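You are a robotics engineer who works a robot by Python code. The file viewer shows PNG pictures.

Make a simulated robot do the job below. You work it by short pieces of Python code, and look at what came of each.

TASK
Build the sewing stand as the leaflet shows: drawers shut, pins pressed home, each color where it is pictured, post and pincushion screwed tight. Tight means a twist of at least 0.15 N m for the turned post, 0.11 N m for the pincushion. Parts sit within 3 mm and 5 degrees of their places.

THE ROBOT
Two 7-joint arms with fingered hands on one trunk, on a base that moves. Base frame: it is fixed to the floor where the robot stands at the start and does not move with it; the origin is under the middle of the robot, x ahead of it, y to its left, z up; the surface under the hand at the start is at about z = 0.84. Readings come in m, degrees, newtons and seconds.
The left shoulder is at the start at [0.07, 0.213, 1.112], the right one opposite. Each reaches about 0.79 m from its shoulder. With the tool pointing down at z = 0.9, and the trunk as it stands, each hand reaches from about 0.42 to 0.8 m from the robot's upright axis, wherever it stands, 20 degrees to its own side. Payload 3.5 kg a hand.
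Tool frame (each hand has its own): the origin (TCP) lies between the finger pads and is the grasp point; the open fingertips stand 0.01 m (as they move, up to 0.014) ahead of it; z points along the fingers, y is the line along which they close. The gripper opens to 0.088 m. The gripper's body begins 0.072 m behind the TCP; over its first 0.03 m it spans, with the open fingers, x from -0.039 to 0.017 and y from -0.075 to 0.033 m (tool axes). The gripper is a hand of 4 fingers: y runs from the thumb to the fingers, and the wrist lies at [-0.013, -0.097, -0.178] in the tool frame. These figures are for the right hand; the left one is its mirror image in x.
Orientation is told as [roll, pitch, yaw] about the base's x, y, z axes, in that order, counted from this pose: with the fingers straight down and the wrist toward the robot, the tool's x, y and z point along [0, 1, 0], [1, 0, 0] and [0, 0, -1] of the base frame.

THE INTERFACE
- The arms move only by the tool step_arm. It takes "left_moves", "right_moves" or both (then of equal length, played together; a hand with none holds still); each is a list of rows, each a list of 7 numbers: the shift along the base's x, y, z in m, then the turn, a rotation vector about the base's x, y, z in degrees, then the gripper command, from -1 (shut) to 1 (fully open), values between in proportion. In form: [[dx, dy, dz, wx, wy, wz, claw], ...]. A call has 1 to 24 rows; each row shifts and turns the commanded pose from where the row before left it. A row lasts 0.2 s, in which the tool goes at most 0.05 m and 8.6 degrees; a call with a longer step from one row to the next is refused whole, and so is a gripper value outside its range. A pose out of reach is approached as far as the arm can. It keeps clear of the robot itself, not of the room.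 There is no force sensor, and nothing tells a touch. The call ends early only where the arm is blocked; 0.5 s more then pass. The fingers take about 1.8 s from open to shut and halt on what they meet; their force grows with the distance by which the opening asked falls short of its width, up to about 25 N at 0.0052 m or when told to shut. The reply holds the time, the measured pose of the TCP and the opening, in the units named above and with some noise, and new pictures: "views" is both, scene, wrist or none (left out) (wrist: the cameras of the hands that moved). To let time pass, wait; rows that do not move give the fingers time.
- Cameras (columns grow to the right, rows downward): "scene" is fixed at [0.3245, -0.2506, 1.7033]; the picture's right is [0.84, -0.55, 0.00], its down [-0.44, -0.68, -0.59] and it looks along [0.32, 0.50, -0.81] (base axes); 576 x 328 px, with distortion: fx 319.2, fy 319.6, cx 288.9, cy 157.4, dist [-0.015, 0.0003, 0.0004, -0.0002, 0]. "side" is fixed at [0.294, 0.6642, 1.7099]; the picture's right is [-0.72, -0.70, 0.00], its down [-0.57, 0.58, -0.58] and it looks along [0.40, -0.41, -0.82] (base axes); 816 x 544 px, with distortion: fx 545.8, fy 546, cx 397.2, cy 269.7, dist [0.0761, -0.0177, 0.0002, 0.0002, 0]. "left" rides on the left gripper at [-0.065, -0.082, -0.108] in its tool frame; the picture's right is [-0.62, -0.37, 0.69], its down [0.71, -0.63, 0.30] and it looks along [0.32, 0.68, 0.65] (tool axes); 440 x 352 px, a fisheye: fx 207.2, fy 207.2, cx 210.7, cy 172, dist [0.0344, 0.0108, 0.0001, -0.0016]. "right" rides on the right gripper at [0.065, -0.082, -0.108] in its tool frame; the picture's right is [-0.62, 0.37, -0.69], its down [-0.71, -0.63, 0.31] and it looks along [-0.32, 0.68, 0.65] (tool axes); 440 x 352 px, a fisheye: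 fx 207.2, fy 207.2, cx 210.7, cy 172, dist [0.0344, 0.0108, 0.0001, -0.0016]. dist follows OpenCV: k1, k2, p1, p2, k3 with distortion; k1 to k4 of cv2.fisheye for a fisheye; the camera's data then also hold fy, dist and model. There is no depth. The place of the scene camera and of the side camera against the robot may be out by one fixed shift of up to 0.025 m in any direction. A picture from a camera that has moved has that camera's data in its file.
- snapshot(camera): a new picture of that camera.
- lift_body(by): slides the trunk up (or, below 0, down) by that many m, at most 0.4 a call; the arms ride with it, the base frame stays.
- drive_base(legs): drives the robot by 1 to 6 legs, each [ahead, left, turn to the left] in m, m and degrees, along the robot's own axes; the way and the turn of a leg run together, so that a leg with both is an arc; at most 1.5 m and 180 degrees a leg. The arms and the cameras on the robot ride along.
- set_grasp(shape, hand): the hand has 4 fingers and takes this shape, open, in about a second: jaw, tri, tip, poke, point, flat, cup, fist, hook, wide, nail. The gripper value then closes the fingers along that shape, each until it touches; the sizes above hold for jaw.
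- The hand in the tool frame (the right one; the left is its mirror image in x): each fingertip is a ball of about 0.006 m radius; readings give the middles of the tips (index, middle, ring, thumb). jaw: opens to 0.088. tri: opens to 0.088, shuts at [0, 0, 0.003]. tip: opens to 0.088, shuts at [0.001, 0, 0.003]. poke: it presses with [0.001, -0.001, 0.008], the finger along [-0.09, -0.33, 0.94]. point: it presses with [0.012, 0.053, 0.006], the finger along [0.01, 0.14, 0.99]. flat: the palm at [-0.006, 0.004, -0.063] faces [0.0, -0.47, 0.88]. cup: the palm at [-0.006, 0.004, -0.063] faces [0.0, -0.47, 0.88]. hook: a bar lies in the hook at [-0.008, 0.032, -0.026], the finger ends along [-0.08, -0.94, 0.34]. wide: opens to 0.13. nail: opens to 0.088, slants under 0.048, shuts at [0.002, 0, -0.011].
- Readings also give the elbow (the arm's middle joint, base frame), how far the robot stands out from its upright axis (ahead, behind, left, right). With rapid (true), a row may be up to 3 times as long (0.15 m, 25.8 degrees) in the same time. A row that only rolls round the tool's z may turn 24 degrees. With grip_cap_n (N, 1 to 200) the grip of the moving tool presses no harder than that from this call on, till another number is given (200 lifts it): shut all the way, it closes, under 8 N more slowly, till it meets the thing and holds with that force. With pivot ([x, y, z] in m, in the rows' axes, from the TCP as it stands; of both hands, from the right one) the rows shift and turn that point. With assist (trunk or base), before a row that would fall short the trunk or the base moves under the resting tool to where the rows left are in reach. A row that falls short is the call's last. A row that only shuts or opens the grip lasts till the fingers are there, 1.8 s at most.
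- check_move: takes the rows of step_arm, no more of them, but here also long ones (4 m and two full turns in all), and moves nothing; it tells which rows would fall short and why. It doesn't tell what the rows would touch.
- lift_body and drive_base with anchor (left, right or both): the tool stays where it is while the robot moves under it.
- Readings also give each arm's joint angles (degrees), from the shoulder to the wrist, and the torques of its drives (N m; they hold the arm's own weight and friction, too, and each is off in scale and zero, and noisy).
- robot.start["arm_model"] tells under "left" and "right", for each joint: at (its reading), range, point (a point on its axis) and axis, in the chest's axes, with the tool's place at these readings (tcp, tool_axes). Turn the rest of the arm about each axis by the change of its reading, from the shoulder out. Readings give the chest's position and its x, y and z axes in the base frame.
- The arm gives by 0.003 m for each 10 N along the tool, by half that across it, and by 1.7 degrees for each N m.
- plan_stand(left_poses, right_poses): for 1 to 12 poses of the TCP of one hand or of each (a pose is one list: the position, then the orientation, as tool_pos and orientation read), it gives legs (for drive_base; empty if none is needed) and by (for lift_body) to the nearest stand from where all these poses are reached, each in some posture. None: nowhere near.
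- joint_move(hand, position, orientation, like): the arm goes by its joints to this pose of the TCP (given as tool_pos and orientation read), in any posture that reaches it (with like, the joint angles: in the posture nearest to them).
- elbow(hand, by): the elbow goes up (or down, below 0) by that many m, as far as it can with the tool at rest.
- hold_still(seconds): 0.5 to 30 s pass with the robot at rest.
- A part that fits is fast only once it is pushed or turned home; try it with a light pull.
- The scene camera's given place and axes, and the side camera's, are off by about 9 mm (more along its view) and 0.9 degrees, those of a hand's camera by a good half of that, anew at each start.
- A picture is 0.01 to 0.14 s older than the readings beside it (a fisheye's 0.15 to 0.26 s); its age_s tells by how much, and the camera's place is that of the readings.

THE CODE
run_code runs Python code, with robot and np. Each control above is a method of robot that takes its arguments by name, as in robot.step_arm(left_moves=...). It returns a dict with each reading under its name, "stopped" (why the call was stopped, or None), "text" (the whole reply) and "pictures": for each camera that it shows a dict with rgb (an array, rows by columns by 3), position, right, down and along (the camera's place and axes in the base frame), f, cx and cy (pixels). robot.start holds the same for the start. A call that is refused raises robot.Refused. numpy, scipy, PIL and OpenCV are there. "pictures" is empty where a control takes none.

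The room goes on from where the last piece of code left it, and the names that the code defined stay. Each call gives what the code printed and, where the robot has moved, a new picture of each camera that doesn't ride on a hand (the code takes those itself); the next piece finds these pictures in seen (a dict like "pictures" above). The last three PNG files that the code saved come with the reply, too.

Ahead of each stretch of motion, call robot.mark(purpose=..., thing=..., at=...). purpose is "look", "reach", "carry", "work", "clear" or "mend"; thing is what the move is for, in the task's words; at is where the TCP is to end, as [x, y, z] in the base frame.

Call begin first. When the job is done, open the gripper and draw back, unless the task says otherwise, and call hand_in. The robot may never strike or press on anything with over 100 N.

Request:
begin()

```text
The code runs in /workdir/runs/start0.
time: 0.0
left_tool_pos: [0.38, 0.4408, 1.1802]
left_orientation: [0.0, 0.2, 0.0]
left_finger_gap: 0.0875
left_shape: jaw
left_fingertips: [[-0.0048, 0.0484, 0.0028], [0.0078, 0.0497, 0.0029], [0.0232, 0.0501, -0.0003], [0.0003, -0.0507, 0.0001]]
left_joint angles: [169.8, -1.1, -68.7, 100.7, -61.3, -38.2, -11.4]
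left_joint torques: [4.83, -5.3, -0.48, -4.53, -0.11, 0.43, 0.05]
left_elbow: [0.1337, 0.2318, 1.4006]
right_tool_pos: [0.4611, 0.0041, 1.1709]
right_orientation: [-0.1, 0.1, 0.1]
right_finger_gap: 0.0875
right_shape: jaw
right_fingertips: [[0.0053, 0.0485, 0.0017], [-0.0085, 0.0502, 0.0033], [-0.0228, 0.0498, 0.0003], [0.0, -0.0504, 0.0014]]
right_joint angles: [159.8, 3.2, 61.6, 92.8, 62.1, -31.4, -0.9]
right_joint torques: [8.43, 2.76, 0.77, -3.7, 0.09, 0.74, 0.01]
right_elbow: [0.1865, -0.2029, 1.3844]
trunk travel left (down, up): [-0.675, 0.165]
robot x, y, heading: [-0.0002, 0.0002, 0.0]
stands out: [0.525, 0.265, 0.495, 0.278]
chest position: [0.0019, 0.0016, 1.1129]
chest axes: [[1.0, 0.0, -0.0021], [0.0, 1.0, -0.0012], [0.0021, 0.0012, 1.0]]
at 0 s; pictures: scene, side
```

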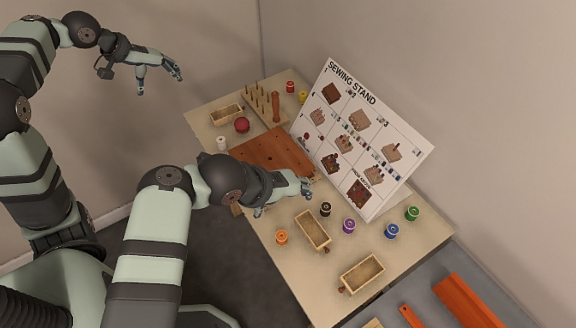

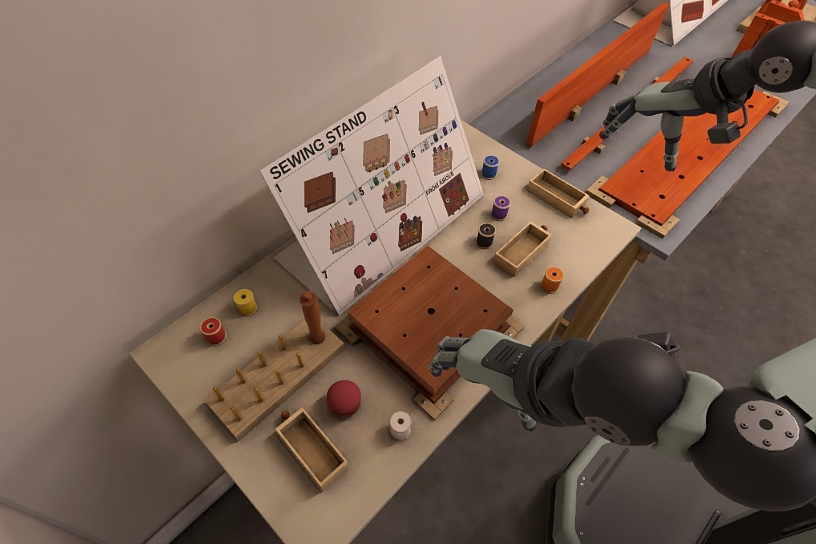

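```python
import numpy as np, cv2
from PIL import Image
print(robot.start.keys())
print(robot.start['arm_model'])
for k,v in robot.start['pictures'].items():
    print(k,{a:(b if a!='rgb' else b.shape) for a,b in v.items()})
P={}
for c in ['scene','side','left','right']:
    r=robot.snapshot(camera=c)
    P[c]=r['pictures'][c]
    print(c,{a:(b if a!='rgb' else b.shape) for a,b in P[c].items()})
def save(name,pic,box=None,s=3):
    im=pic['rgb'] if isinstance(pic,dict) else pic
    if box: im=im[box[1]:box[3],box[0]:box[2]]
    im=cv2.resize(im,None,fx=s,fy=s,interpolation=cv2.INTER_CUBIC)
    Image.fromarray(im).save(name)
save('a.png',P['side'],(250,40,510,330),4)
save('l.png',P['left'],None,2)
save('r.png',P['right'],None,2)
```

```text
dict_keys(['stopped', 'text', 'time', 'left_tool_pos', 'left_orientation', 'left_finger_gap', 'left_shape', 'left_fingertips', 'left_joint angles', 'left_joint torques', 'left_elbow', 'right_tool_pos', 'right_orientation', 'right_finger_gap', 'right_shape', 'right_fingertips', 'right_joint angles', 'right_joint torques', 'right_elbow', 'trunk travel left (down, up)', 'robot x, y, heading', 'stands out', 'chest position', 'chest axes', 'pictures', 'arm_model'])
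{'left': {'at': [169.76, -1.09, -68.69, 100.74, -61.32, -38.22, -11.39], 'range': [[-66.0, 170.0], [-23.0, 147.0], [-147.0, 147.0], [2.0, 144.0], [-84.0, 84.0], [-115.0, 115.0], [-172.0, 172.0]], 'point': [[0.0677, 0.1441, 0.0005], [0.0677, 0.2116, 0.0005], [0.0832, 0.2098, 0.0877], [0.13, 0.2326, 0.2897], [0.2082, 0.4407, 0.2669], [0.2775, 0.4495, 0.2481], [0.3107, 0.4495, 0.2043]], 'axis': [[0.0, -1.0, -0.0012], [-0.9844, -0.0002, 0.1757], [-0.1757, 0.0202, -0.9842], [-0.9159, 0.3632, 0.1709], [0.2399, 0.1538, 0.9585], [0.1571, -0.9805, 0.118], [-0.6043, -0.001, 0.7968]], 'slides': [False, False, False, False, False, False, False], 'tcp': [0.3749, 0.4371, 0.0706], 'tool_axes': [[0.0002, 1.0, 0.0013], [1.0, -0.0002, 0.0031], [0.0031, 0.0013, -1.0]]}, 'right': {'at': [159.77, 3.16, 61.6, 92.75, 62.1, -31.4, -0.86], 'range': [[-66.0, 170.0], [-23.0, 147.0], [-147.0, 147.0], [2.0, 144.0], [-84.0, 84.0], [-115.0, 115.0], [-172.0, 172.0]], 'point': [[0.0677, -0.1467, 0.0001], [0.0677, -0.2142, 0.0001], [0.0981, -0.2192, 0.083], [0.1824, -0.2054, 0.2733], [0.2919, -0.0107, 0.2644], [0.3592, -0.0113, 0.2379], [0.3924, -0.0112, 0.1941]], 'axis': [[0.0, -1.0, -0.0012], [0.939, 0.0004, -0.3439], [0.3434, -0.0562, 0.9375], [-0.817, 0.4745, 0.3277], [-0.3652, 0.0139, -0.9308], [-0.012, -0.9999, -0.0103], [0.6043, 0.0009, -0.7968]], 'slides': [False, False, False, False, False, False, False], 'tcp': [0.4566, 0.0015, 0.0604], 'tool_axes': [[0.0001, 1.0, 0.0012], [1.0, -0.0001, 0.0031], [0.0031, 0.0012, -1.0]]}}
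scene {'position': array([ 0.3245, -0.2506,  1.7033]), 'right': array([ 0.8379, -0.5458,  0.    ]), 'down': array([-0.4398, -0.6753, -0.5921]), 'along': array([ 0.3232,  0.4961, -0.8059]), 'f': 319.2, 'cx': 288.9, 'cy': 157.4, 'fy': 319.6, 'dist': array([-0.015 ,  0.0003,  0.0004, -0.0002,  0.    ]), 'model': 'radial', 'age_s': 0.043, 'rgb': (328, 576, 3)}
right {'position': array([0.379 , 0.0713, 1.2783]), 'right': array([ 0.3693, -0.6192,  0.693 ]), 'down': array([-0.6303, -0.7149, -0.3028]), 'along': array([ 0.6828, -0.3249, -0.6543]), 'f': 207.2, 'cx': 210.7, 'cy': 172.0, 'fy': 207.2, 'dist': array([ 0.0344,  0.0108,  0.0001, -0.0016]), 'model': 'fisheye', 'age_s': 0.229, 'rgb': (352, 440, 3)}
left {'position': array([0.2982, 0.3753, 1.2881]), 'right': array([-0.3705, -0.6197, -0.6919]), 'down': array([-0.6298,  0.7151, -0.3032]), 'along': array([ 0.6826,  0.3235, -0.6553]), 'f': 207.2, 'cx': 210.7, 'cy': 172.0, 'fy': 207.2, 'dist': array([ 0.0344,  0.0108,  0.0001, -0.0016]), 'model': 'fisheye', 'age_s': 0.258, 'rgb': (352, 440, 3)}
side {'position': array([0.294 , 0.6642, 1.7099]), 'right': array([-0.7158, -0.6983,  0.    ]), 'down': array([-0.5704,  0.5847, -0.5769]), 'along': array([ 0.4028, -0.413 , -0.8168]), 'f': 545.8, 'cx': 397.2, 'cy': 269.7, 'fy': 546.0, 'dist': array([ 0.0761, -0.0177,  0.0002,  0.0002,  0.    ]), 'model': 'radial', 'age_s': 0.048, 'rgb': (544, 816, 3)}
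scene {'position': array([ 0.3245, -0.2506,  1.7033]), 'right': array([ 0.8379, -0.5458,  0.    ]), 'down': array([-0.4398, -0.6753, -0.5921]), 'along': array([ 0.3232,  0.4961, -0.8059]), 'f': 319.2, 'cx': 288.9, 'cy': 157.4, 'fy': 319.6, 'dist': array([-0.015 ,  0.0003,  0.0004, -0.0002,  0.    ]), 'model': 'radial', 'age_s': 0.043, 'rgb': (328, 576, 3)}
side {'position': array([0.294 , 0.6642, 1.7099]), 'right': array([-0.7158, -0.6983,  0.    ]), 'down': array([-0.5704,  0.5847, -0.5769]), 'along': array([ 0.4028, -0.413 , -0.8168]), 'f': 545.8, 'cx': 397.2, 'cy': 269.7, 'fy': 546.0, 'dist': array([ 0.0761, -0.0177,  0.0002,  0.0002,  0.    ]), 'model': 'radial', 'age_s': 0.048, 'rgb': (544, 816, 3)}
left {'position': array([0.2982, 0.3753, 1.2881]), 'right': array([-0.3705, -0.6197, -0.6919]), 'down': array([-0.6298,  0.7151, -0.3032]), 'along': array([ 0.6826,  0.3235, -0.6553]), 'f': 207.2, 'cx': 210.7, 'cy': 172.0, 'fy': 207.2, 'dist': array([ 0.0344,  0.0108,  0.0001, -0.0016]), 'model': 'fisheye', 'age_s': 0.258, 'rgb': (352, 440, 3)}
right {'position': array([0.379 , 0.0713, 1.2783]), 'right': array([ 0.3693, -0.6192,  0.693 ]), 'down': array([-0.6303, -0.7149, -0.3028]), 'along': array([ 0.6828, -0.3249, -0.6543]), 'f': 207.2, 'cx': 210.7, 'cy': 172.0, 'fy': 207.2, 'dist': array([ 0.0344,  0.0108,  0.0001, -0.0016]), 'model': 'fisheye', 'age_s': 0.229, 'rgb': (352, 440, 3)}
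at 0 s; pictures: a.png, l.png, r.png
```

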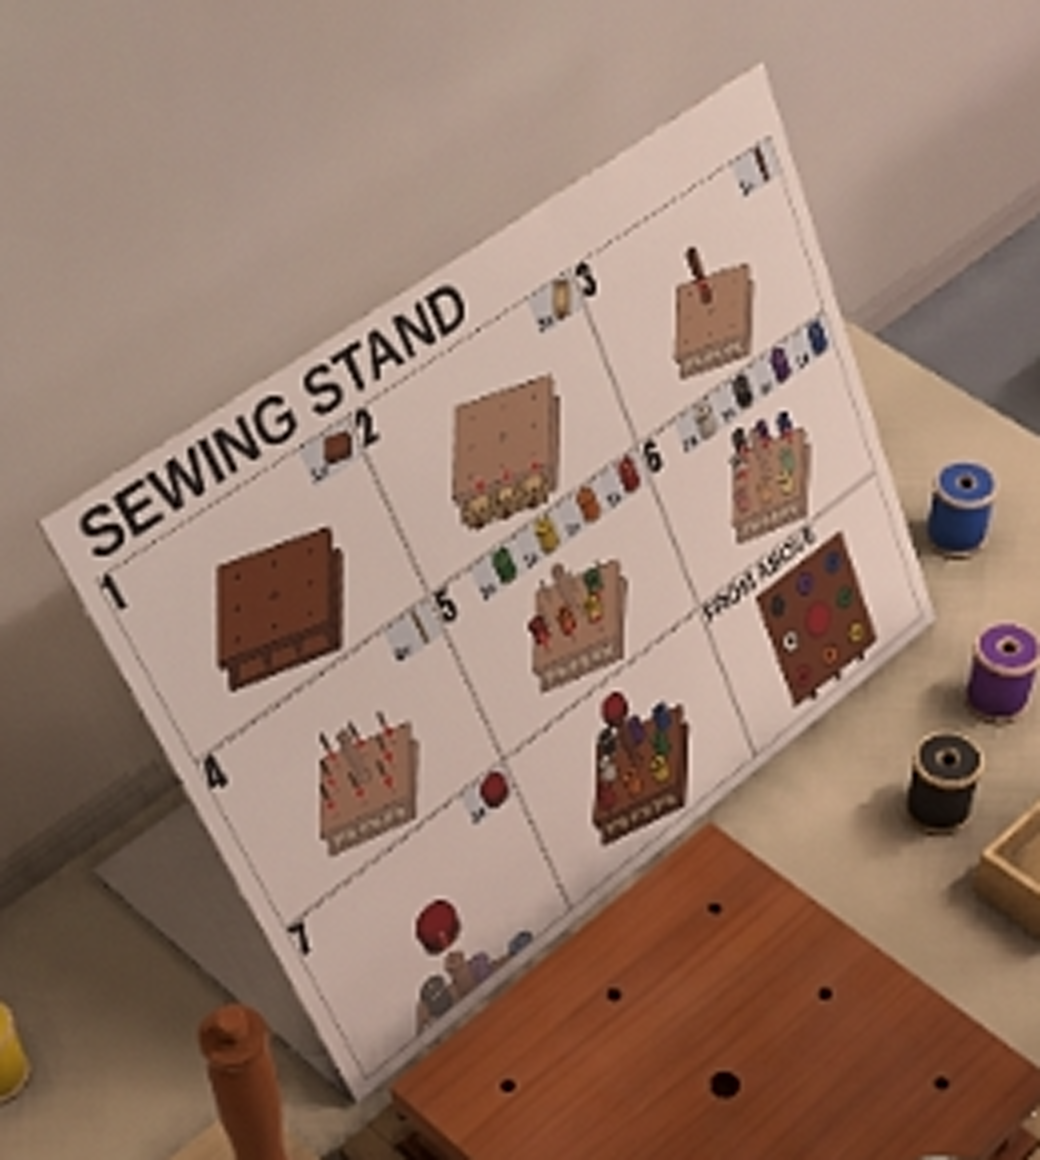

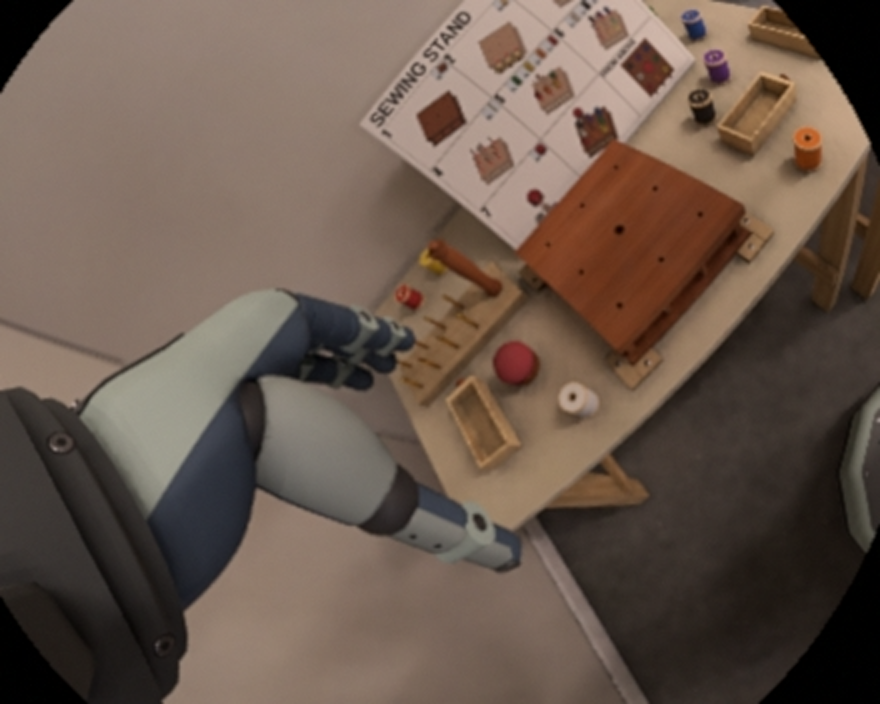

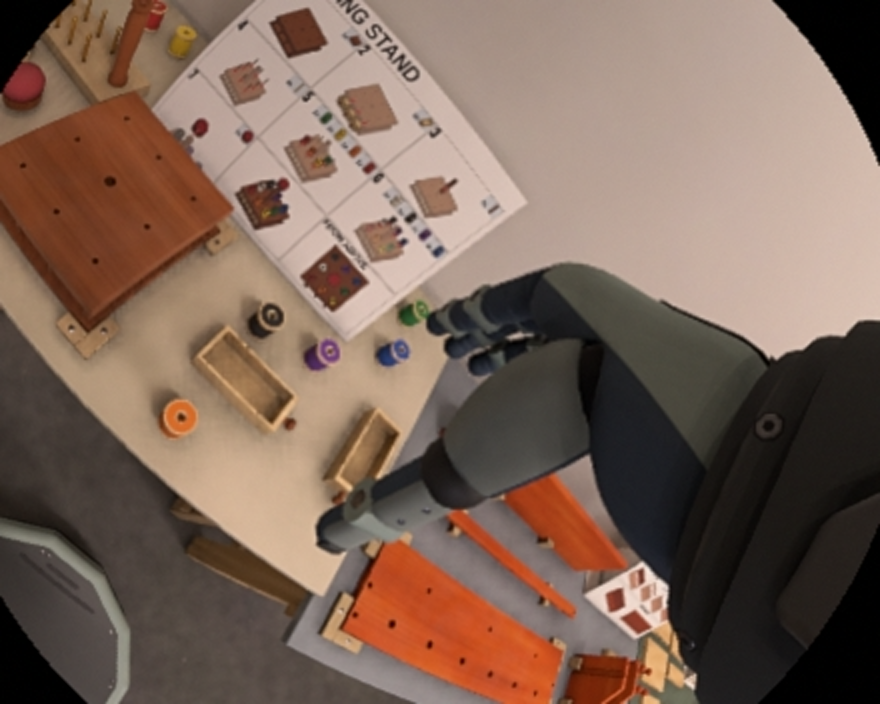

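```python
import copy
from scipy.spatial.transform import Rotation as Rot
from scipy.optimize import least_squares
def snap(c,n=4):
    ps=[robot.snapshot(camera=c) for i in range(n)]
    p=dict(ps[-1]['pictures'][c])
    p['rgb']=np.clip(np.mean([q['pictures'][c]['rgb'].astype(float) for q in ps],0)+.5,0,255).astype(np.uint8)
    for k in ['position','right','down','along']:
        p[k]=np.mean([q['pictures'][c][k] for q in ps],0)
    p['cam']=c
    return p
def camR(p):
    R=np.array([p['right'],p['down'],p['along']],float)
    u,s,vt=np.linalg.svd(R); return u@vt
def proj(p,X):
    X=np.atleast_2d(np.array(X,float))
    Y=(X-p['position'])@camR(p).T
    d=p['dist']
    if p['model']=='fisheye':
        r=np.hypot(Y[:,0],Y[:,1])+1e-12; th=np.arctan2(r,Y[:,2])
        td=th*(1+d[0]*th**2+d[1]*th**4+d[2]*th**6+d[3]*th**8)
        x=Y[:,0]/r*td;y=Y[:,1]/r*td
    else:
        a=Y[:,0]/Y[:,2];b=Y[:,1]/Y[:,2];r2=a*a+b*b
        k=1+d[0]*r2+d[1]*r2**2+d[4]*r2**3
        x=a*k+2*d[2]*a*b+d[3]*(r2+2*a*a);y=b*k+d[2]*(r2+2*b*b)+2*d[3]*a*b
    return np.c_[p['f']*x+p['cx'],p['fy']*y+p['cy']]
def ray(p,uv):
    x=(uv[0]-p['cx'])/p['f'];y=(uv[1]-p['cy'])/p['fy'];d=p['dist']
    if p['model']=='fisheye':
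        td=np.hypot(x,y)+1e-12;th=td
        for i in range(20): th=td/(1+d[0]*th**2+d[1]*th**4+d[2]*th**6+d[3]*th**8)
        v=np.array([x/td*np.sin(th),y/td*np.sin(th),np.cos(th)])
    else:
        a,b=x,y
        for i in range(20):
            r2=a*a+b*b;k=1+d[0]*r2+d[1]*r2**2+d[4]*r2**3
            a,b=(x-2*d[2]*a*b-d[3]*(r2+2*a*a))/k,(y-d[2]*(r2+2*b*b)-2*d[3]*a*b)/k
        v=np.array([a,b,1.]);v/=np.linalg.norm(v)
    return camR(p).T@v
def onz(p,uv,z):
    v=ray(p,uv);return p['position']+v*(z-p['position'][2])/v[2]
def tri(obs):
    A=np.zeros((3,3));b=np.zeros(3)
    for p,uv in obs:
        v=ray(p,uv);M=np.eye(3)-np.outer(v,v);A+=M;b+=M@p['position']
    X=np.linalg.solve(A,b)
    return X,[np.round(proj(p,X)[0]-uv,1) for p,uv in obs]
P0={c:snap(c,10) for c in ['scene','side','left','right']}
src=np.float32([[260,170.5],[440.5,56],[483,196],[339,315]])
W,H=1400,1100
M=cv2.getPerspectiveTransform(src,np.float32([[0,0],[W,0],[W,H],[0,H]]))
Image.fromarray(cv2.warpPerspective(P0['side']['rgb'],M,(W,H),flags=cv2.INTER_LANCZOS4)).save('a.png')
save('b.png',P0['side'],(170,270,450,510),4)
save('c.png',P0['side'],(400,130,660,370),4)
```

```text
at 0 s; pictures: a.png, b.png, c.png
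```

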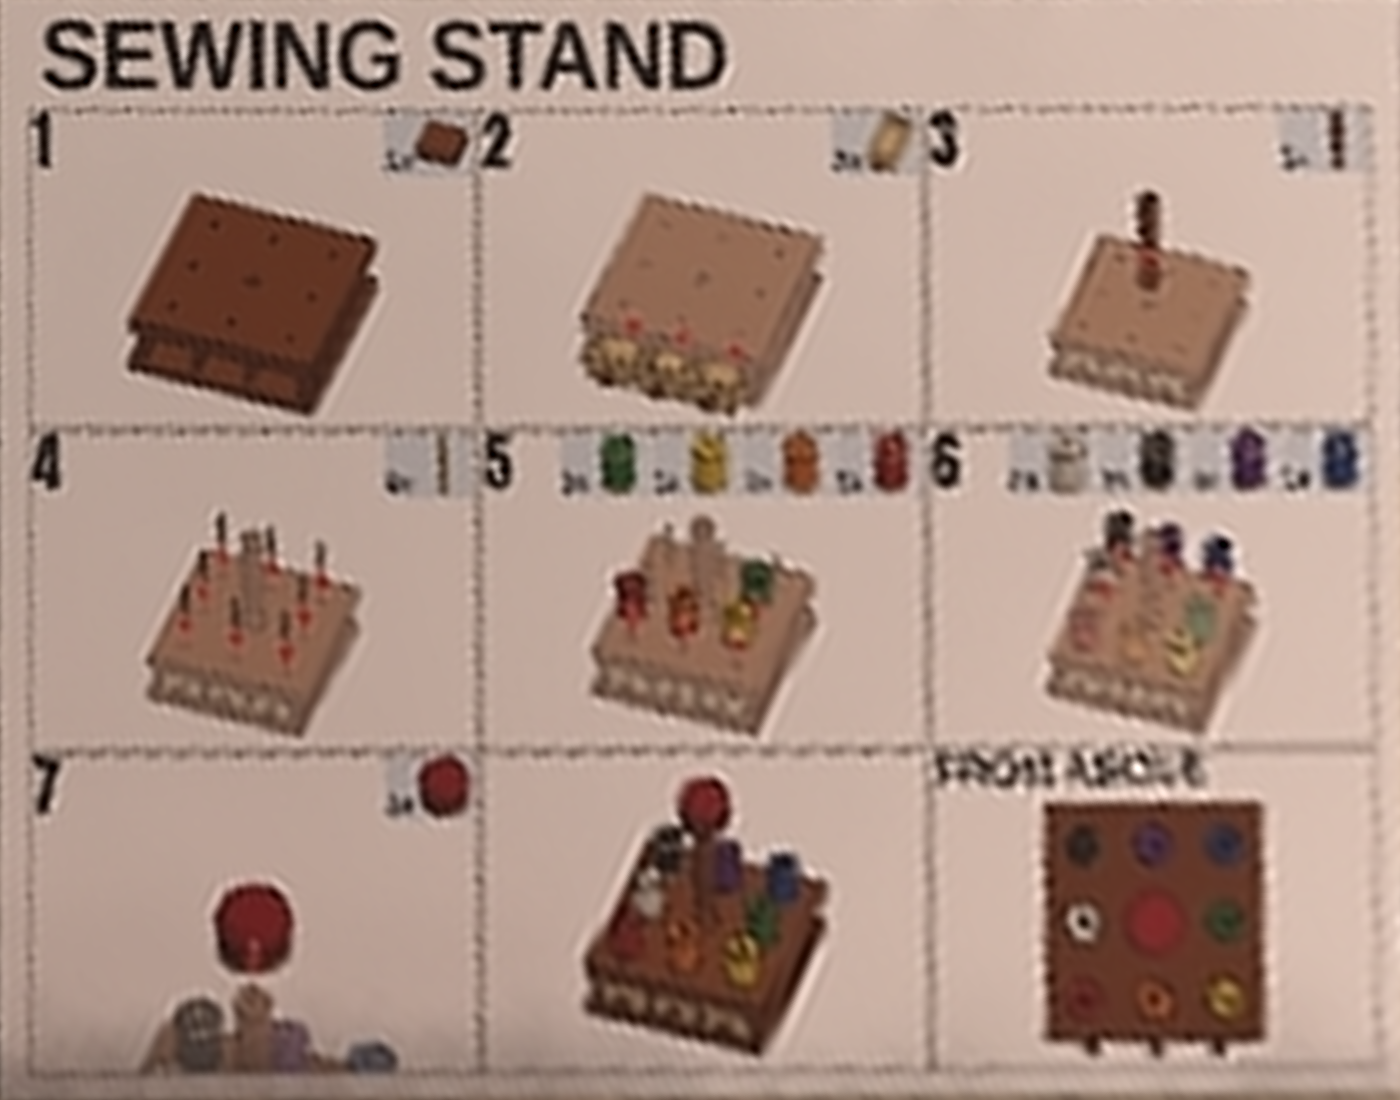

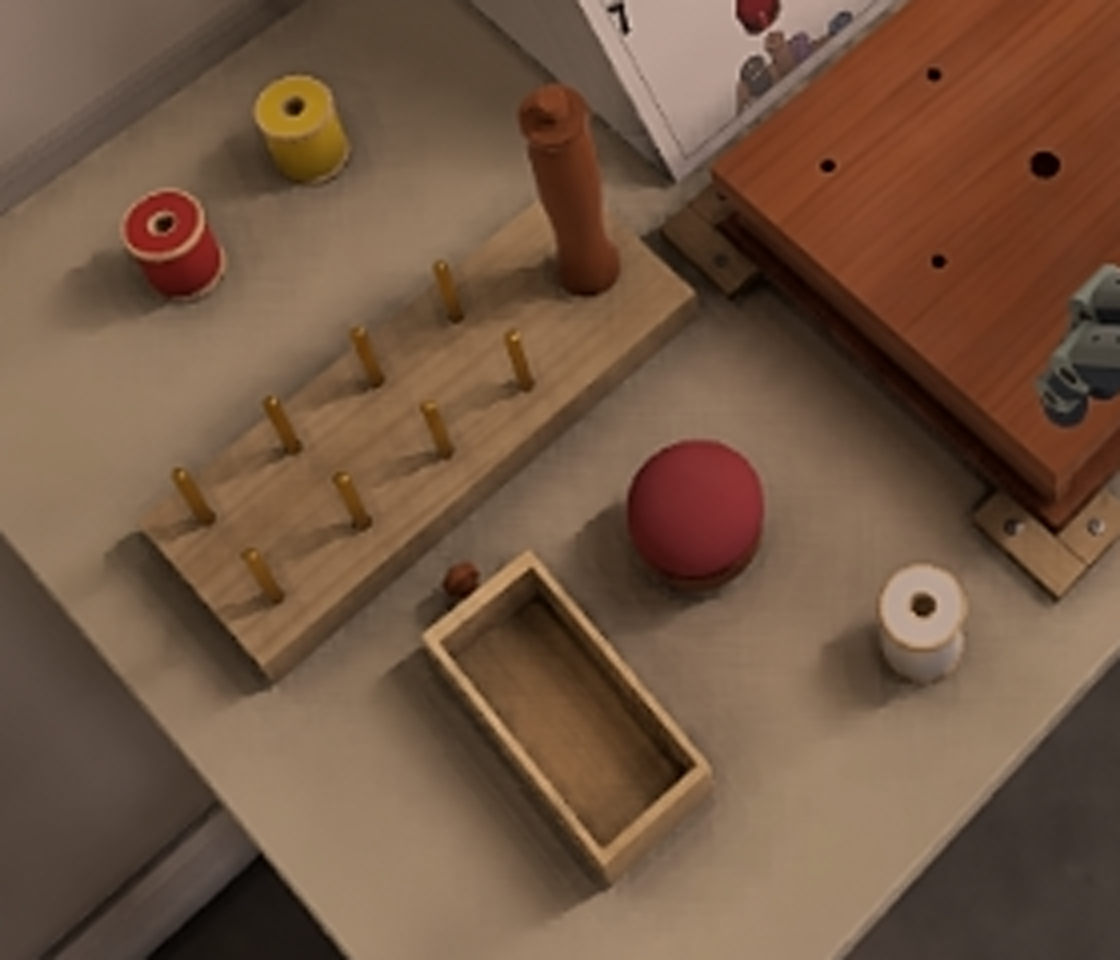

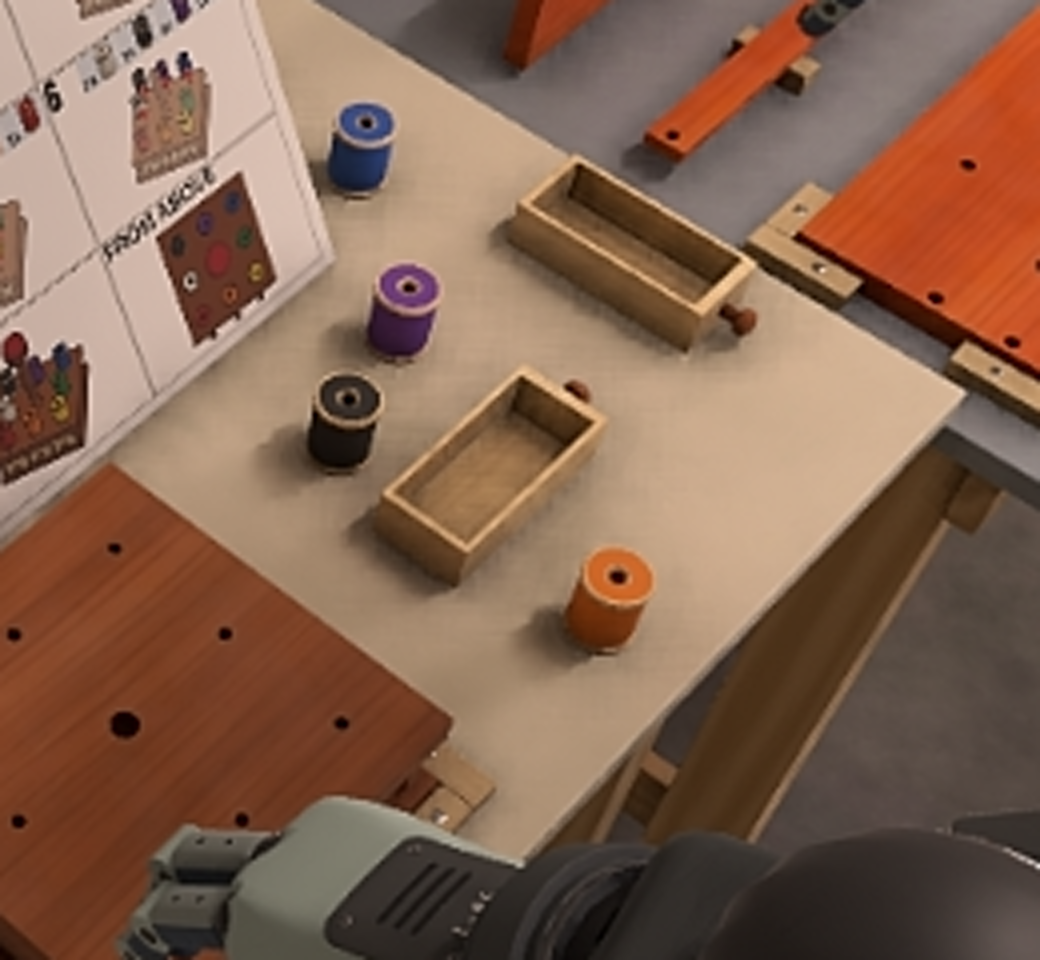

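```python
from PIL import ImageDraw
def crop(name,p,box,s=6,pts=None,lines=None,gain=1.0,step=10,ret=False):
    x0,y0,x1,y1=[int(round(v)) for v in box]
    im=p['rgb']
    M=np.float32([[s,0,(0.5-x0)*s-0.5],[0,s,(0.5-y0)*s-0.5]])
    out=cv2.warpAffine(im,M,((x1-x0)*s,(y1-y0)*s),flags=cv2.INTER_CUBIC)
    if gain!=1: out=np.clip(255*(out/255.)**(1/gain),0,255).astype(np.uint8)
    I=Image.fromarray(out);d=ImageDraw.Draw(I)
    T=lambda u,v:((u-x0+.5)*s-.5,(v-y0+.5)*s-.5)
    for u in range((x0//step+1)*step,x1,step):
        X=T(u,0)[0];d.line([(X,0),(X,8)],fill=(0,255,255));d.text((X-8,9),str(u),fill=(0,255,255))
        for v in range((y0//step+1)*step,y1,step):
            Y=T(u,v)[1];d.point([(X,Y),(X+1,Y),(X,Y+1),(X+1,Y+1)],fill=(0,255,255))
    for v in range((y0//step+1)*step,y1,step):
        Y=T(0,v)[1];d.line([(0,Y),(8,Y)],fill=(0,255,255));d.text((10,Y-5),str(v),fill=(0,255,255))
    if lines is not None:
        for L in lines:
            d.line([T(*q) for q in L],fill=(0,255,0),width=1)
    if pts is not None:
        for q in pts:
            X,Y=T(*q);d.line([(X-5,Y),(X+5,Y)],fill=(0,255,0));d.line([(X,Y-5),(X,Y+5)],fill=(0,255,0))
    if ret: return I
    I.save(name)
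crop('a.png',P0['scene'],(175,60,345,230),7,gain=1.3)
crop('b.png',P0['scene'],(260,170,470,328),6,gain=1.3)
crop('c.png',P0['left'],(180,60,400,270),6,gain=1.3)
```

```text
at 0 s; pictures: a.png, b.png, c.png
```

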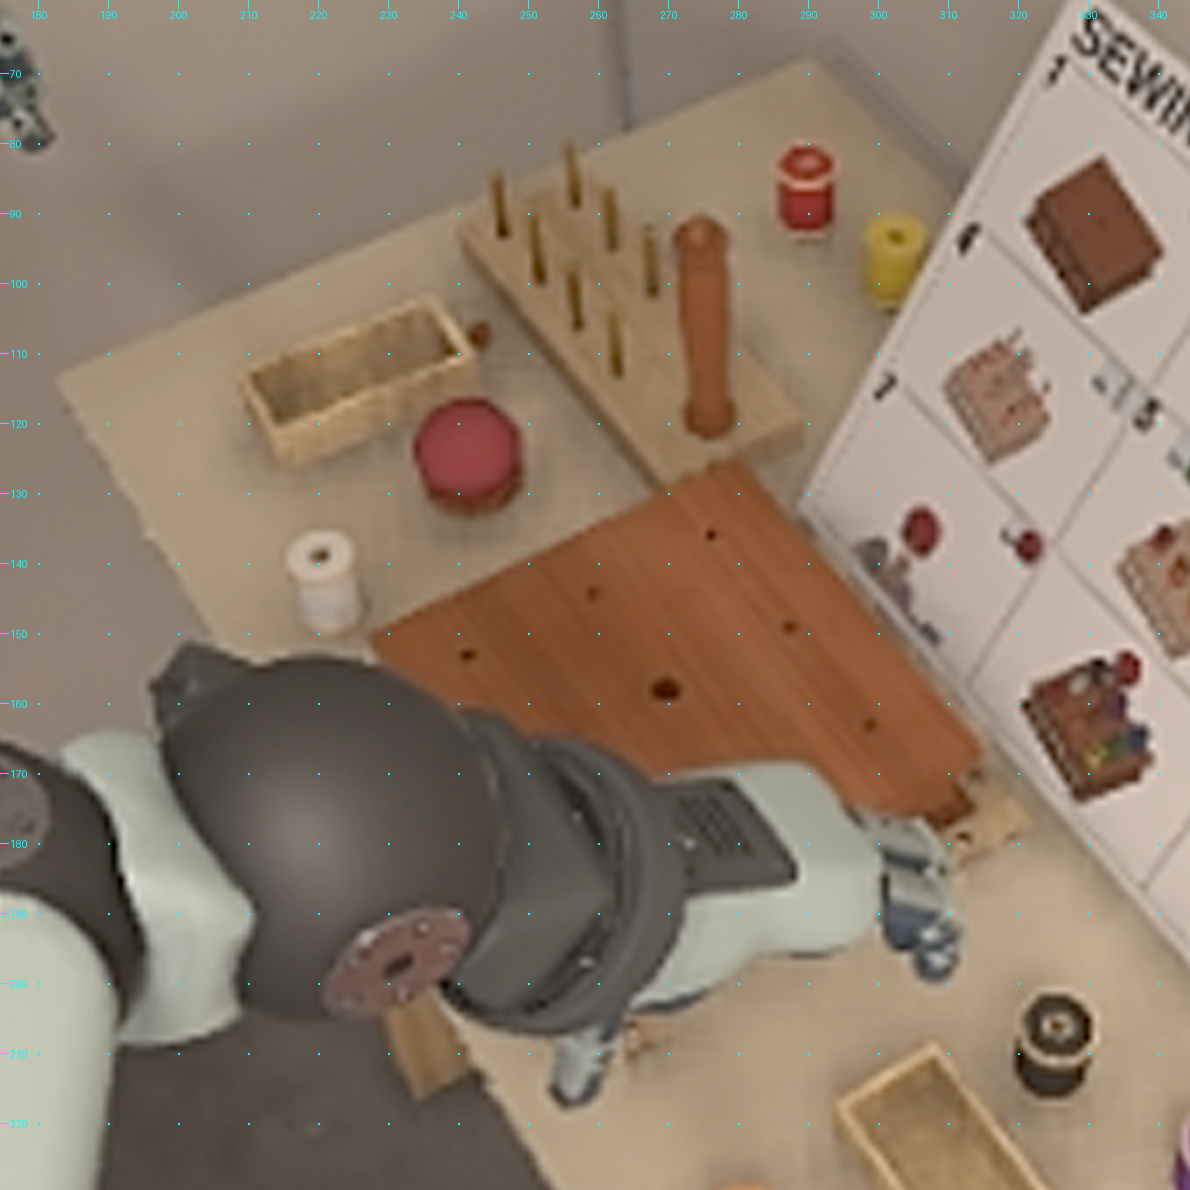

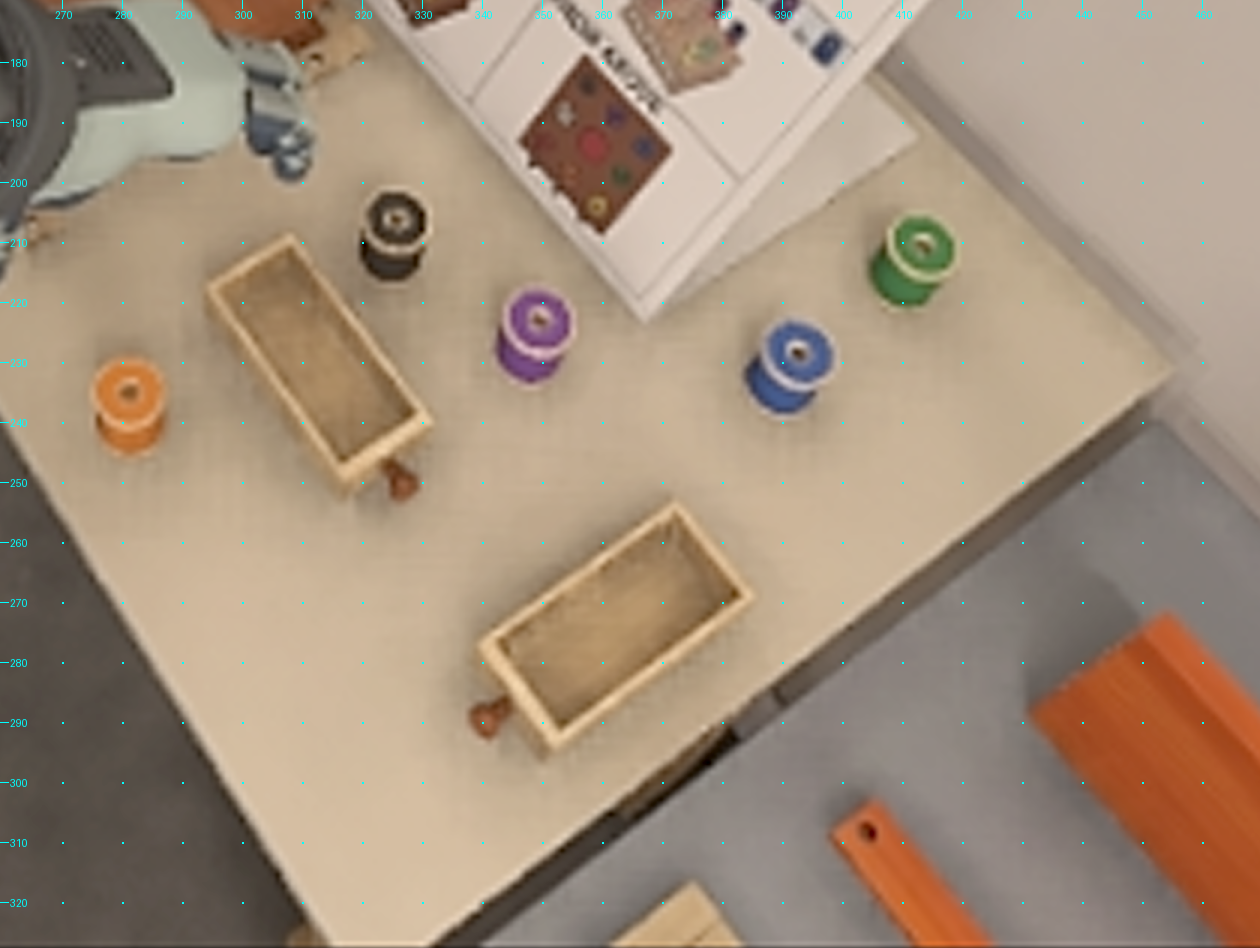

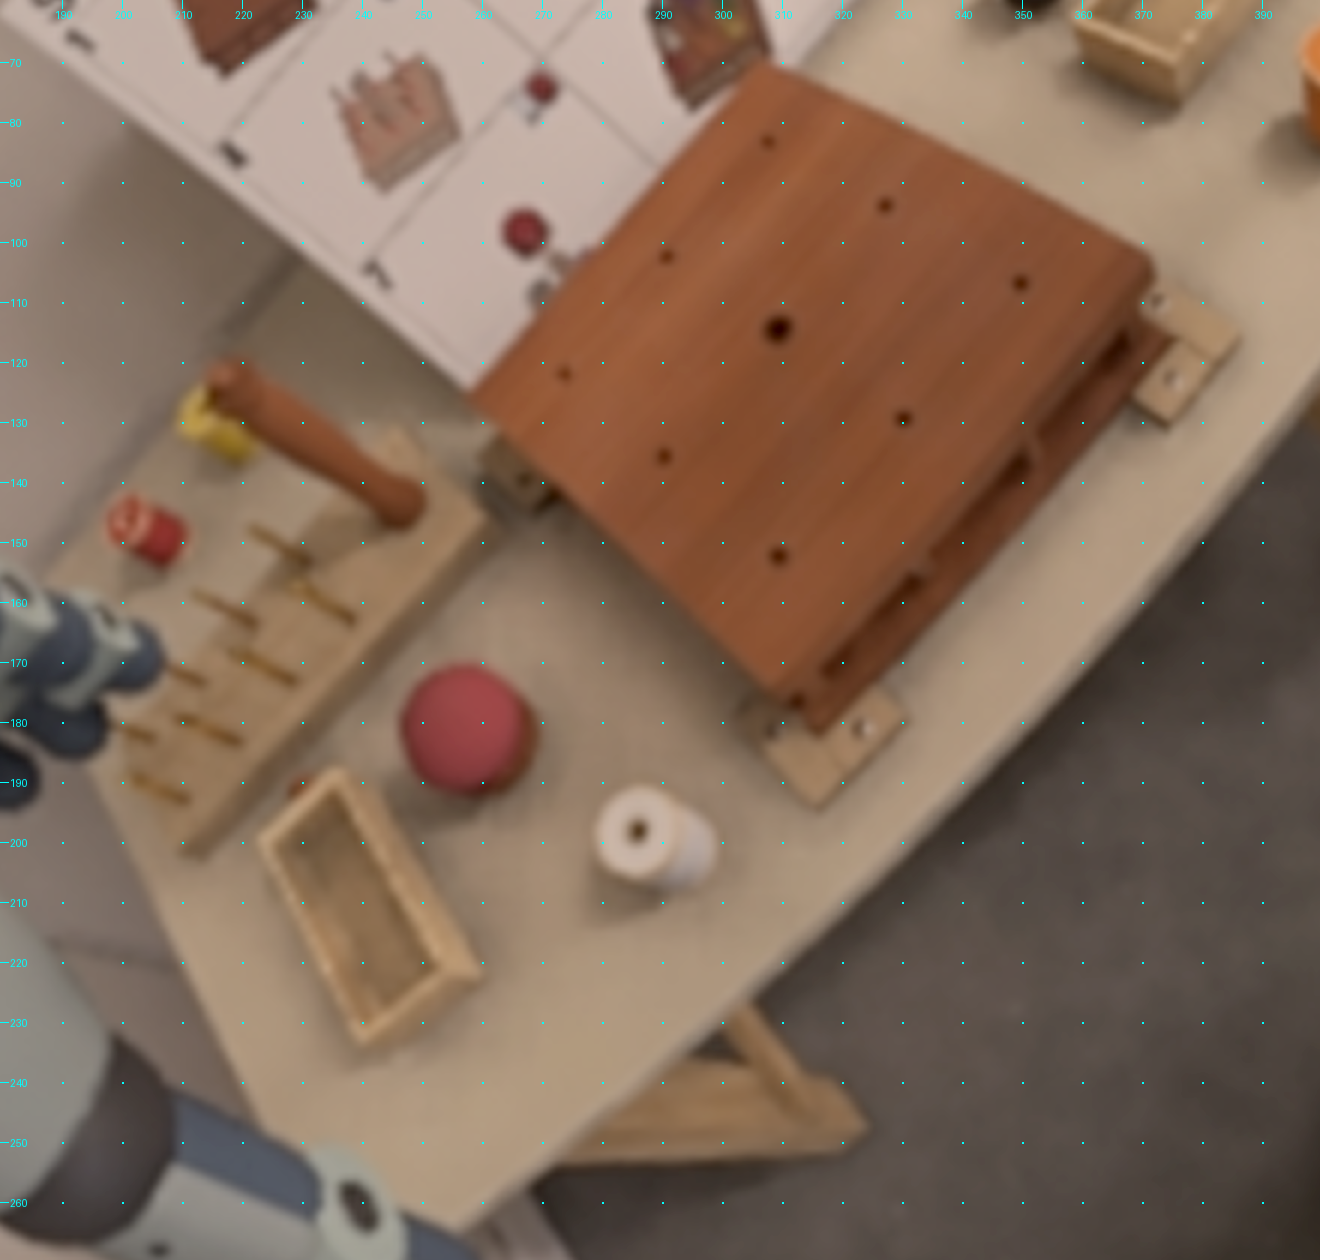

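```python
crop('a.png',P0['right'],(0,0,225,270),5,gain=1.3)
crop('b.png',P0['side'],(325,235,535,430),6,gain=1.3)
crop('c.png',P0['side'],(190,280,430,500),5,gain=1.3)
```

```text
at 0 s; pictures: a.png, b.png, c.png
```

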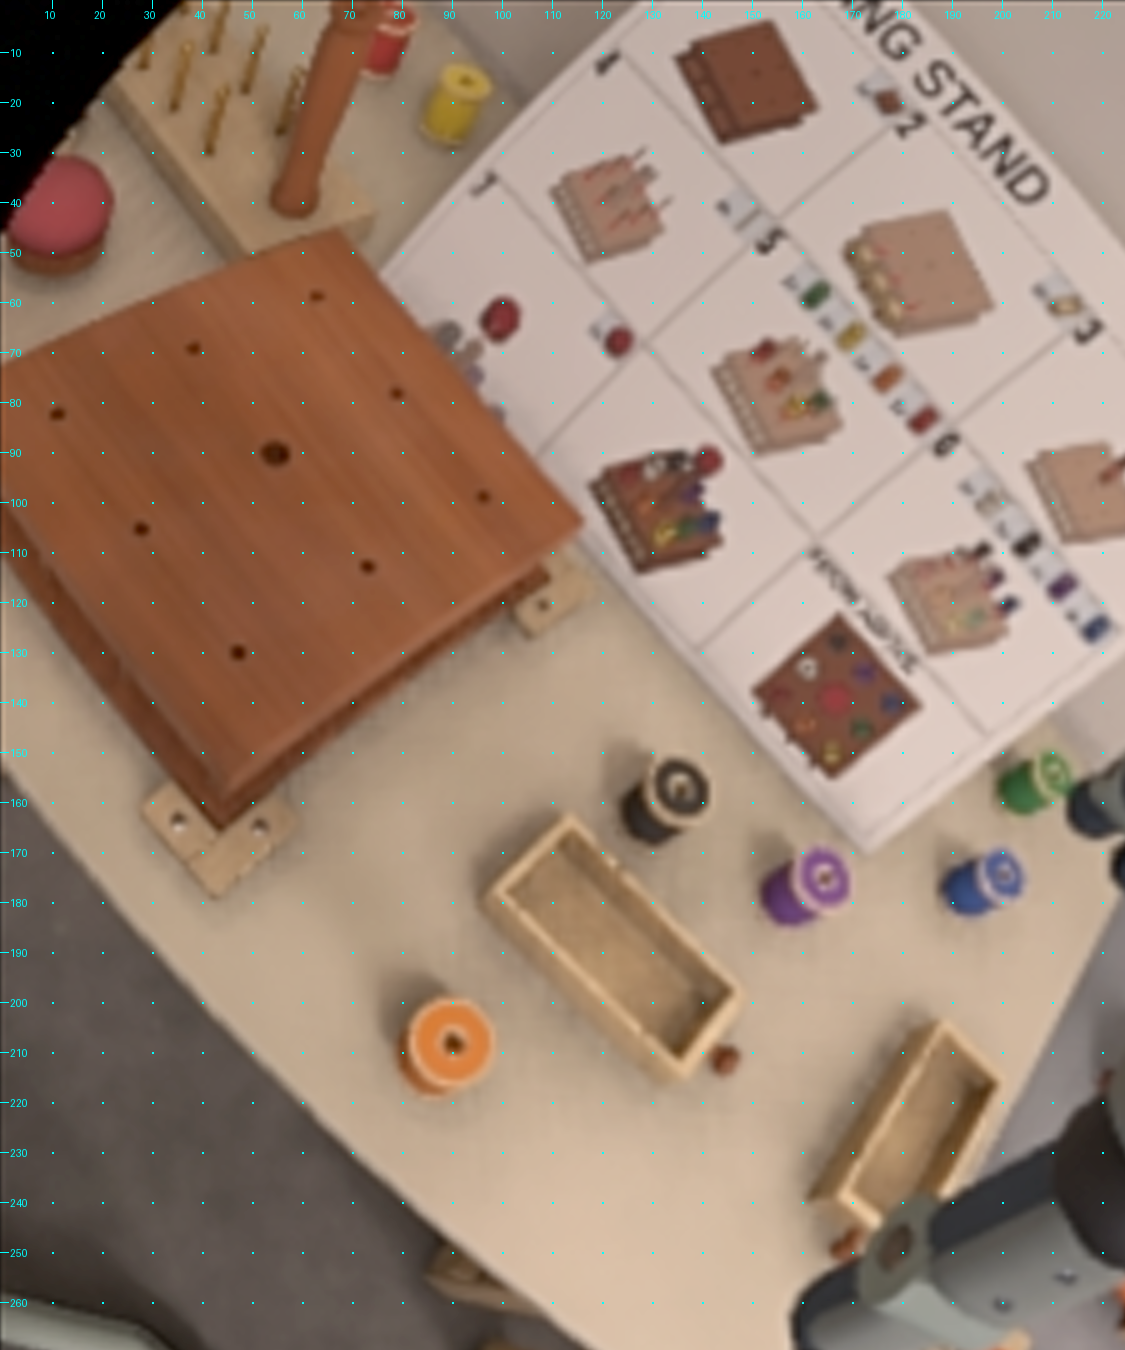

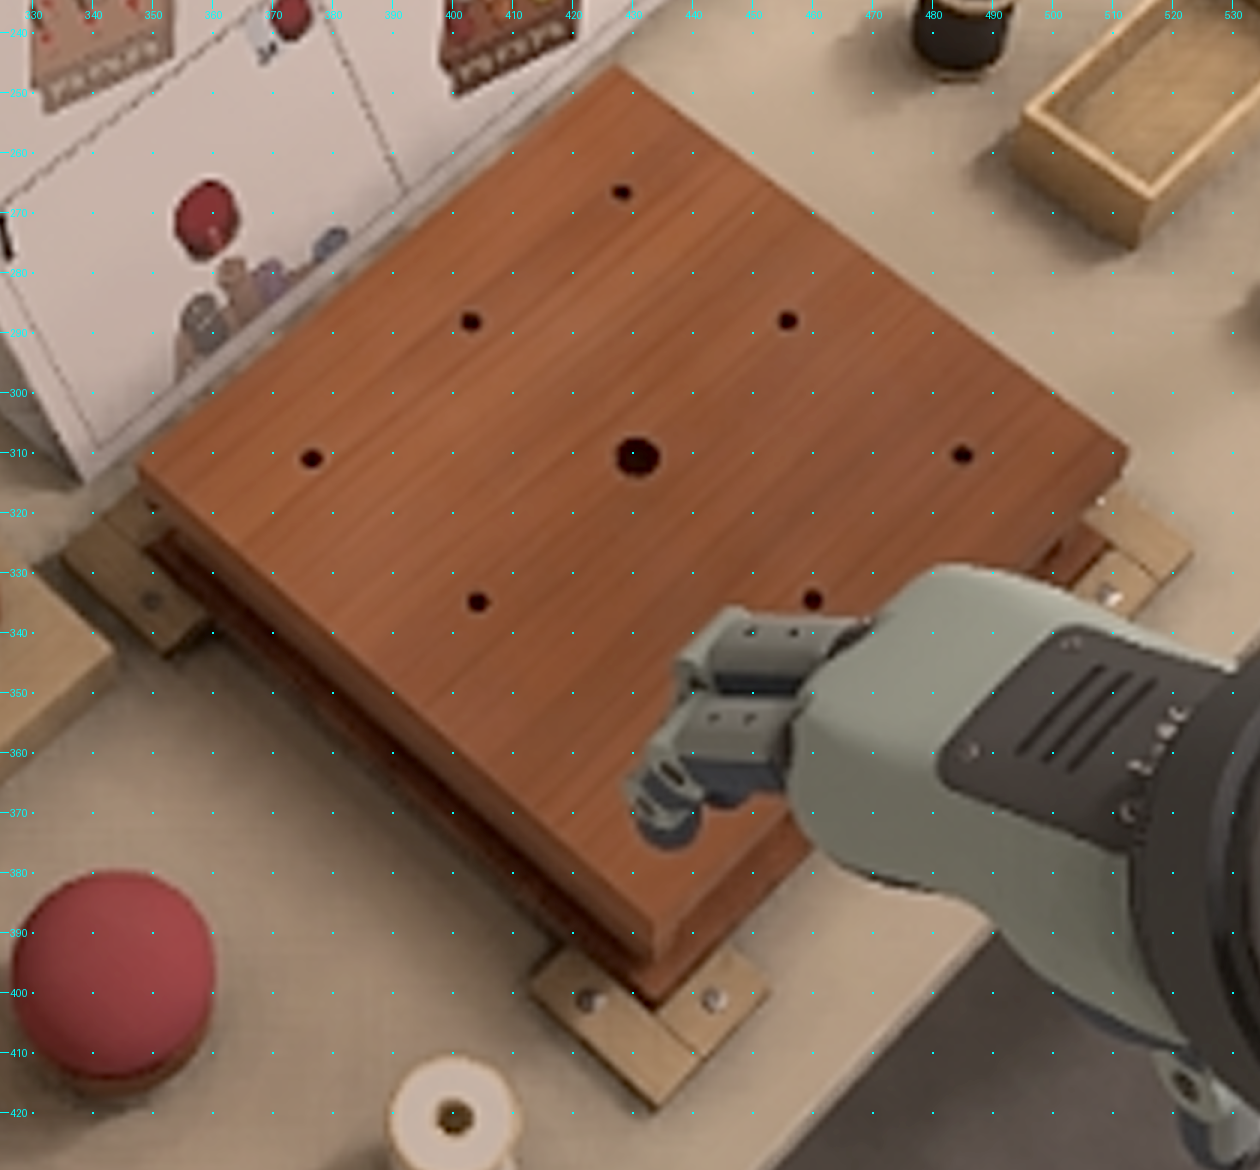

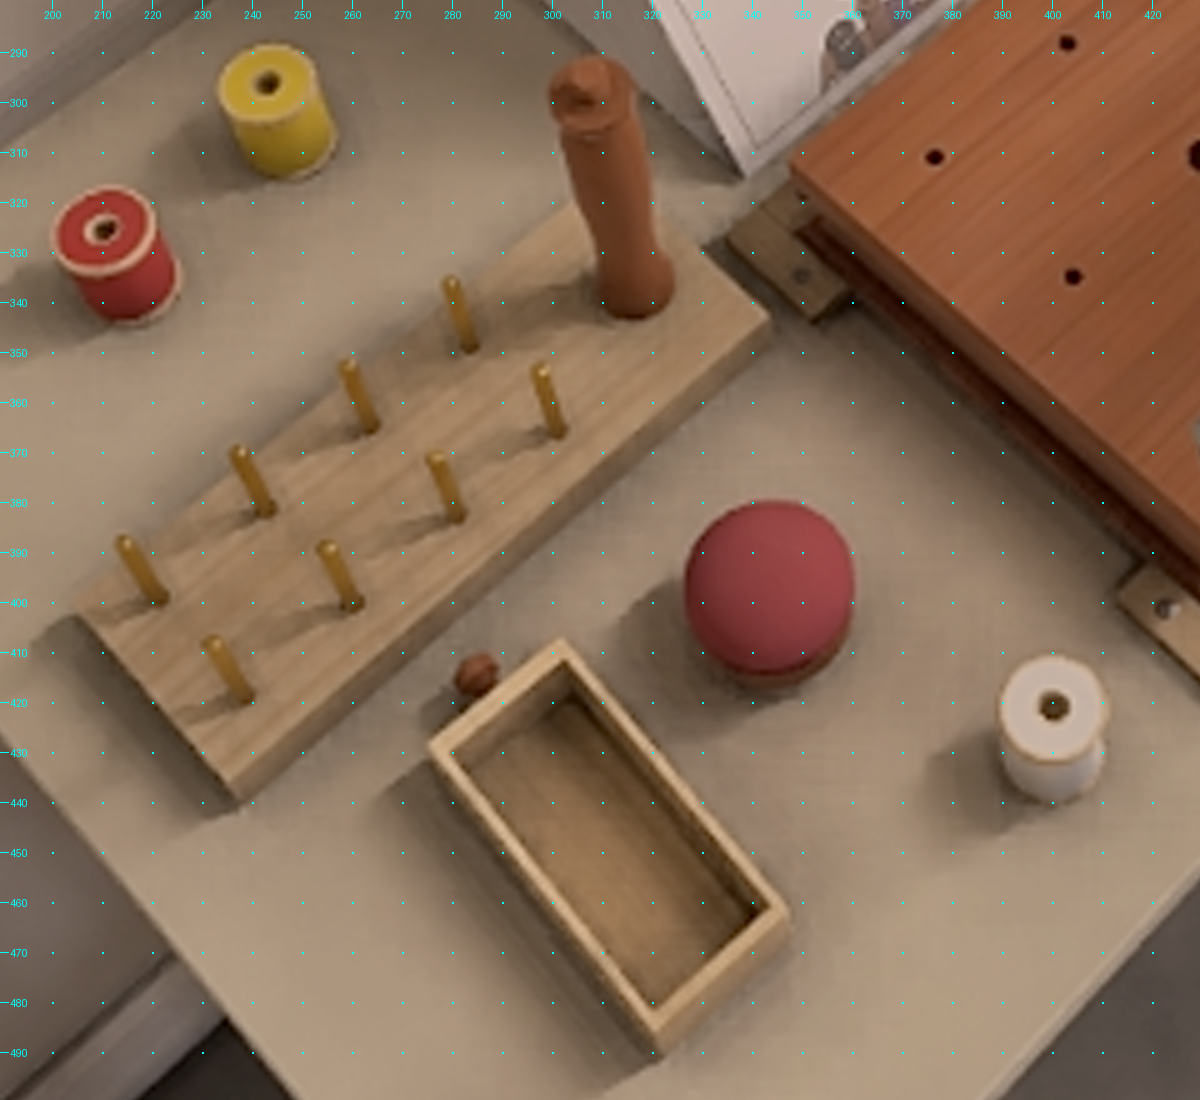

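```python
crop('a.png',P0['side'],(465,80,700,305),5,gain=1.3)
crop('b.png',P0['left'],(320,0,440,100),8,gain=1.3)
def tool_R(o):
    R0=np.array([[0,1,0],[1,0,0],[0,0,-1.]]).T
    return Rot.from_euler('xyz',o,degrees=True).as_matrix()@R0
st=robot.start
def tipsW(r,h):
    return np.array(r[h+'_tool_pos'])+np.array(r[h+'_fingertips'])@tool_R(r[h+'_orientation']).T
I1=crop('',P0['left'],(140,130,290,300),4,pts=proj(P0['left'],tipsW(st,'left')),gain=1.3,ret=True)
I2=crop('',P0['right'],(140,130,290,300),4,pts=proj(P0['right'],tipsW(st,'right')),gain=1.3,ret=True)
def hcat(Is,name):
    W=sum(i.width for i in Is);H=max(i.height for i in Is);O=Image.new('RGB',(W,H));x=0
    for i in Is:O.paste(i,(x,0));x+=i.width
    if name: O.save(name)
    return O
hcat([I1,I2],'c.png')
r=robot.snapshot(camera='left');print(r['text']);print(r.keys())
```

```text
taken
dict_keys(['stopped', 'text', 'taken', 'pictures'])
at 0 s; pictures: a.png, b.png, c.png
```

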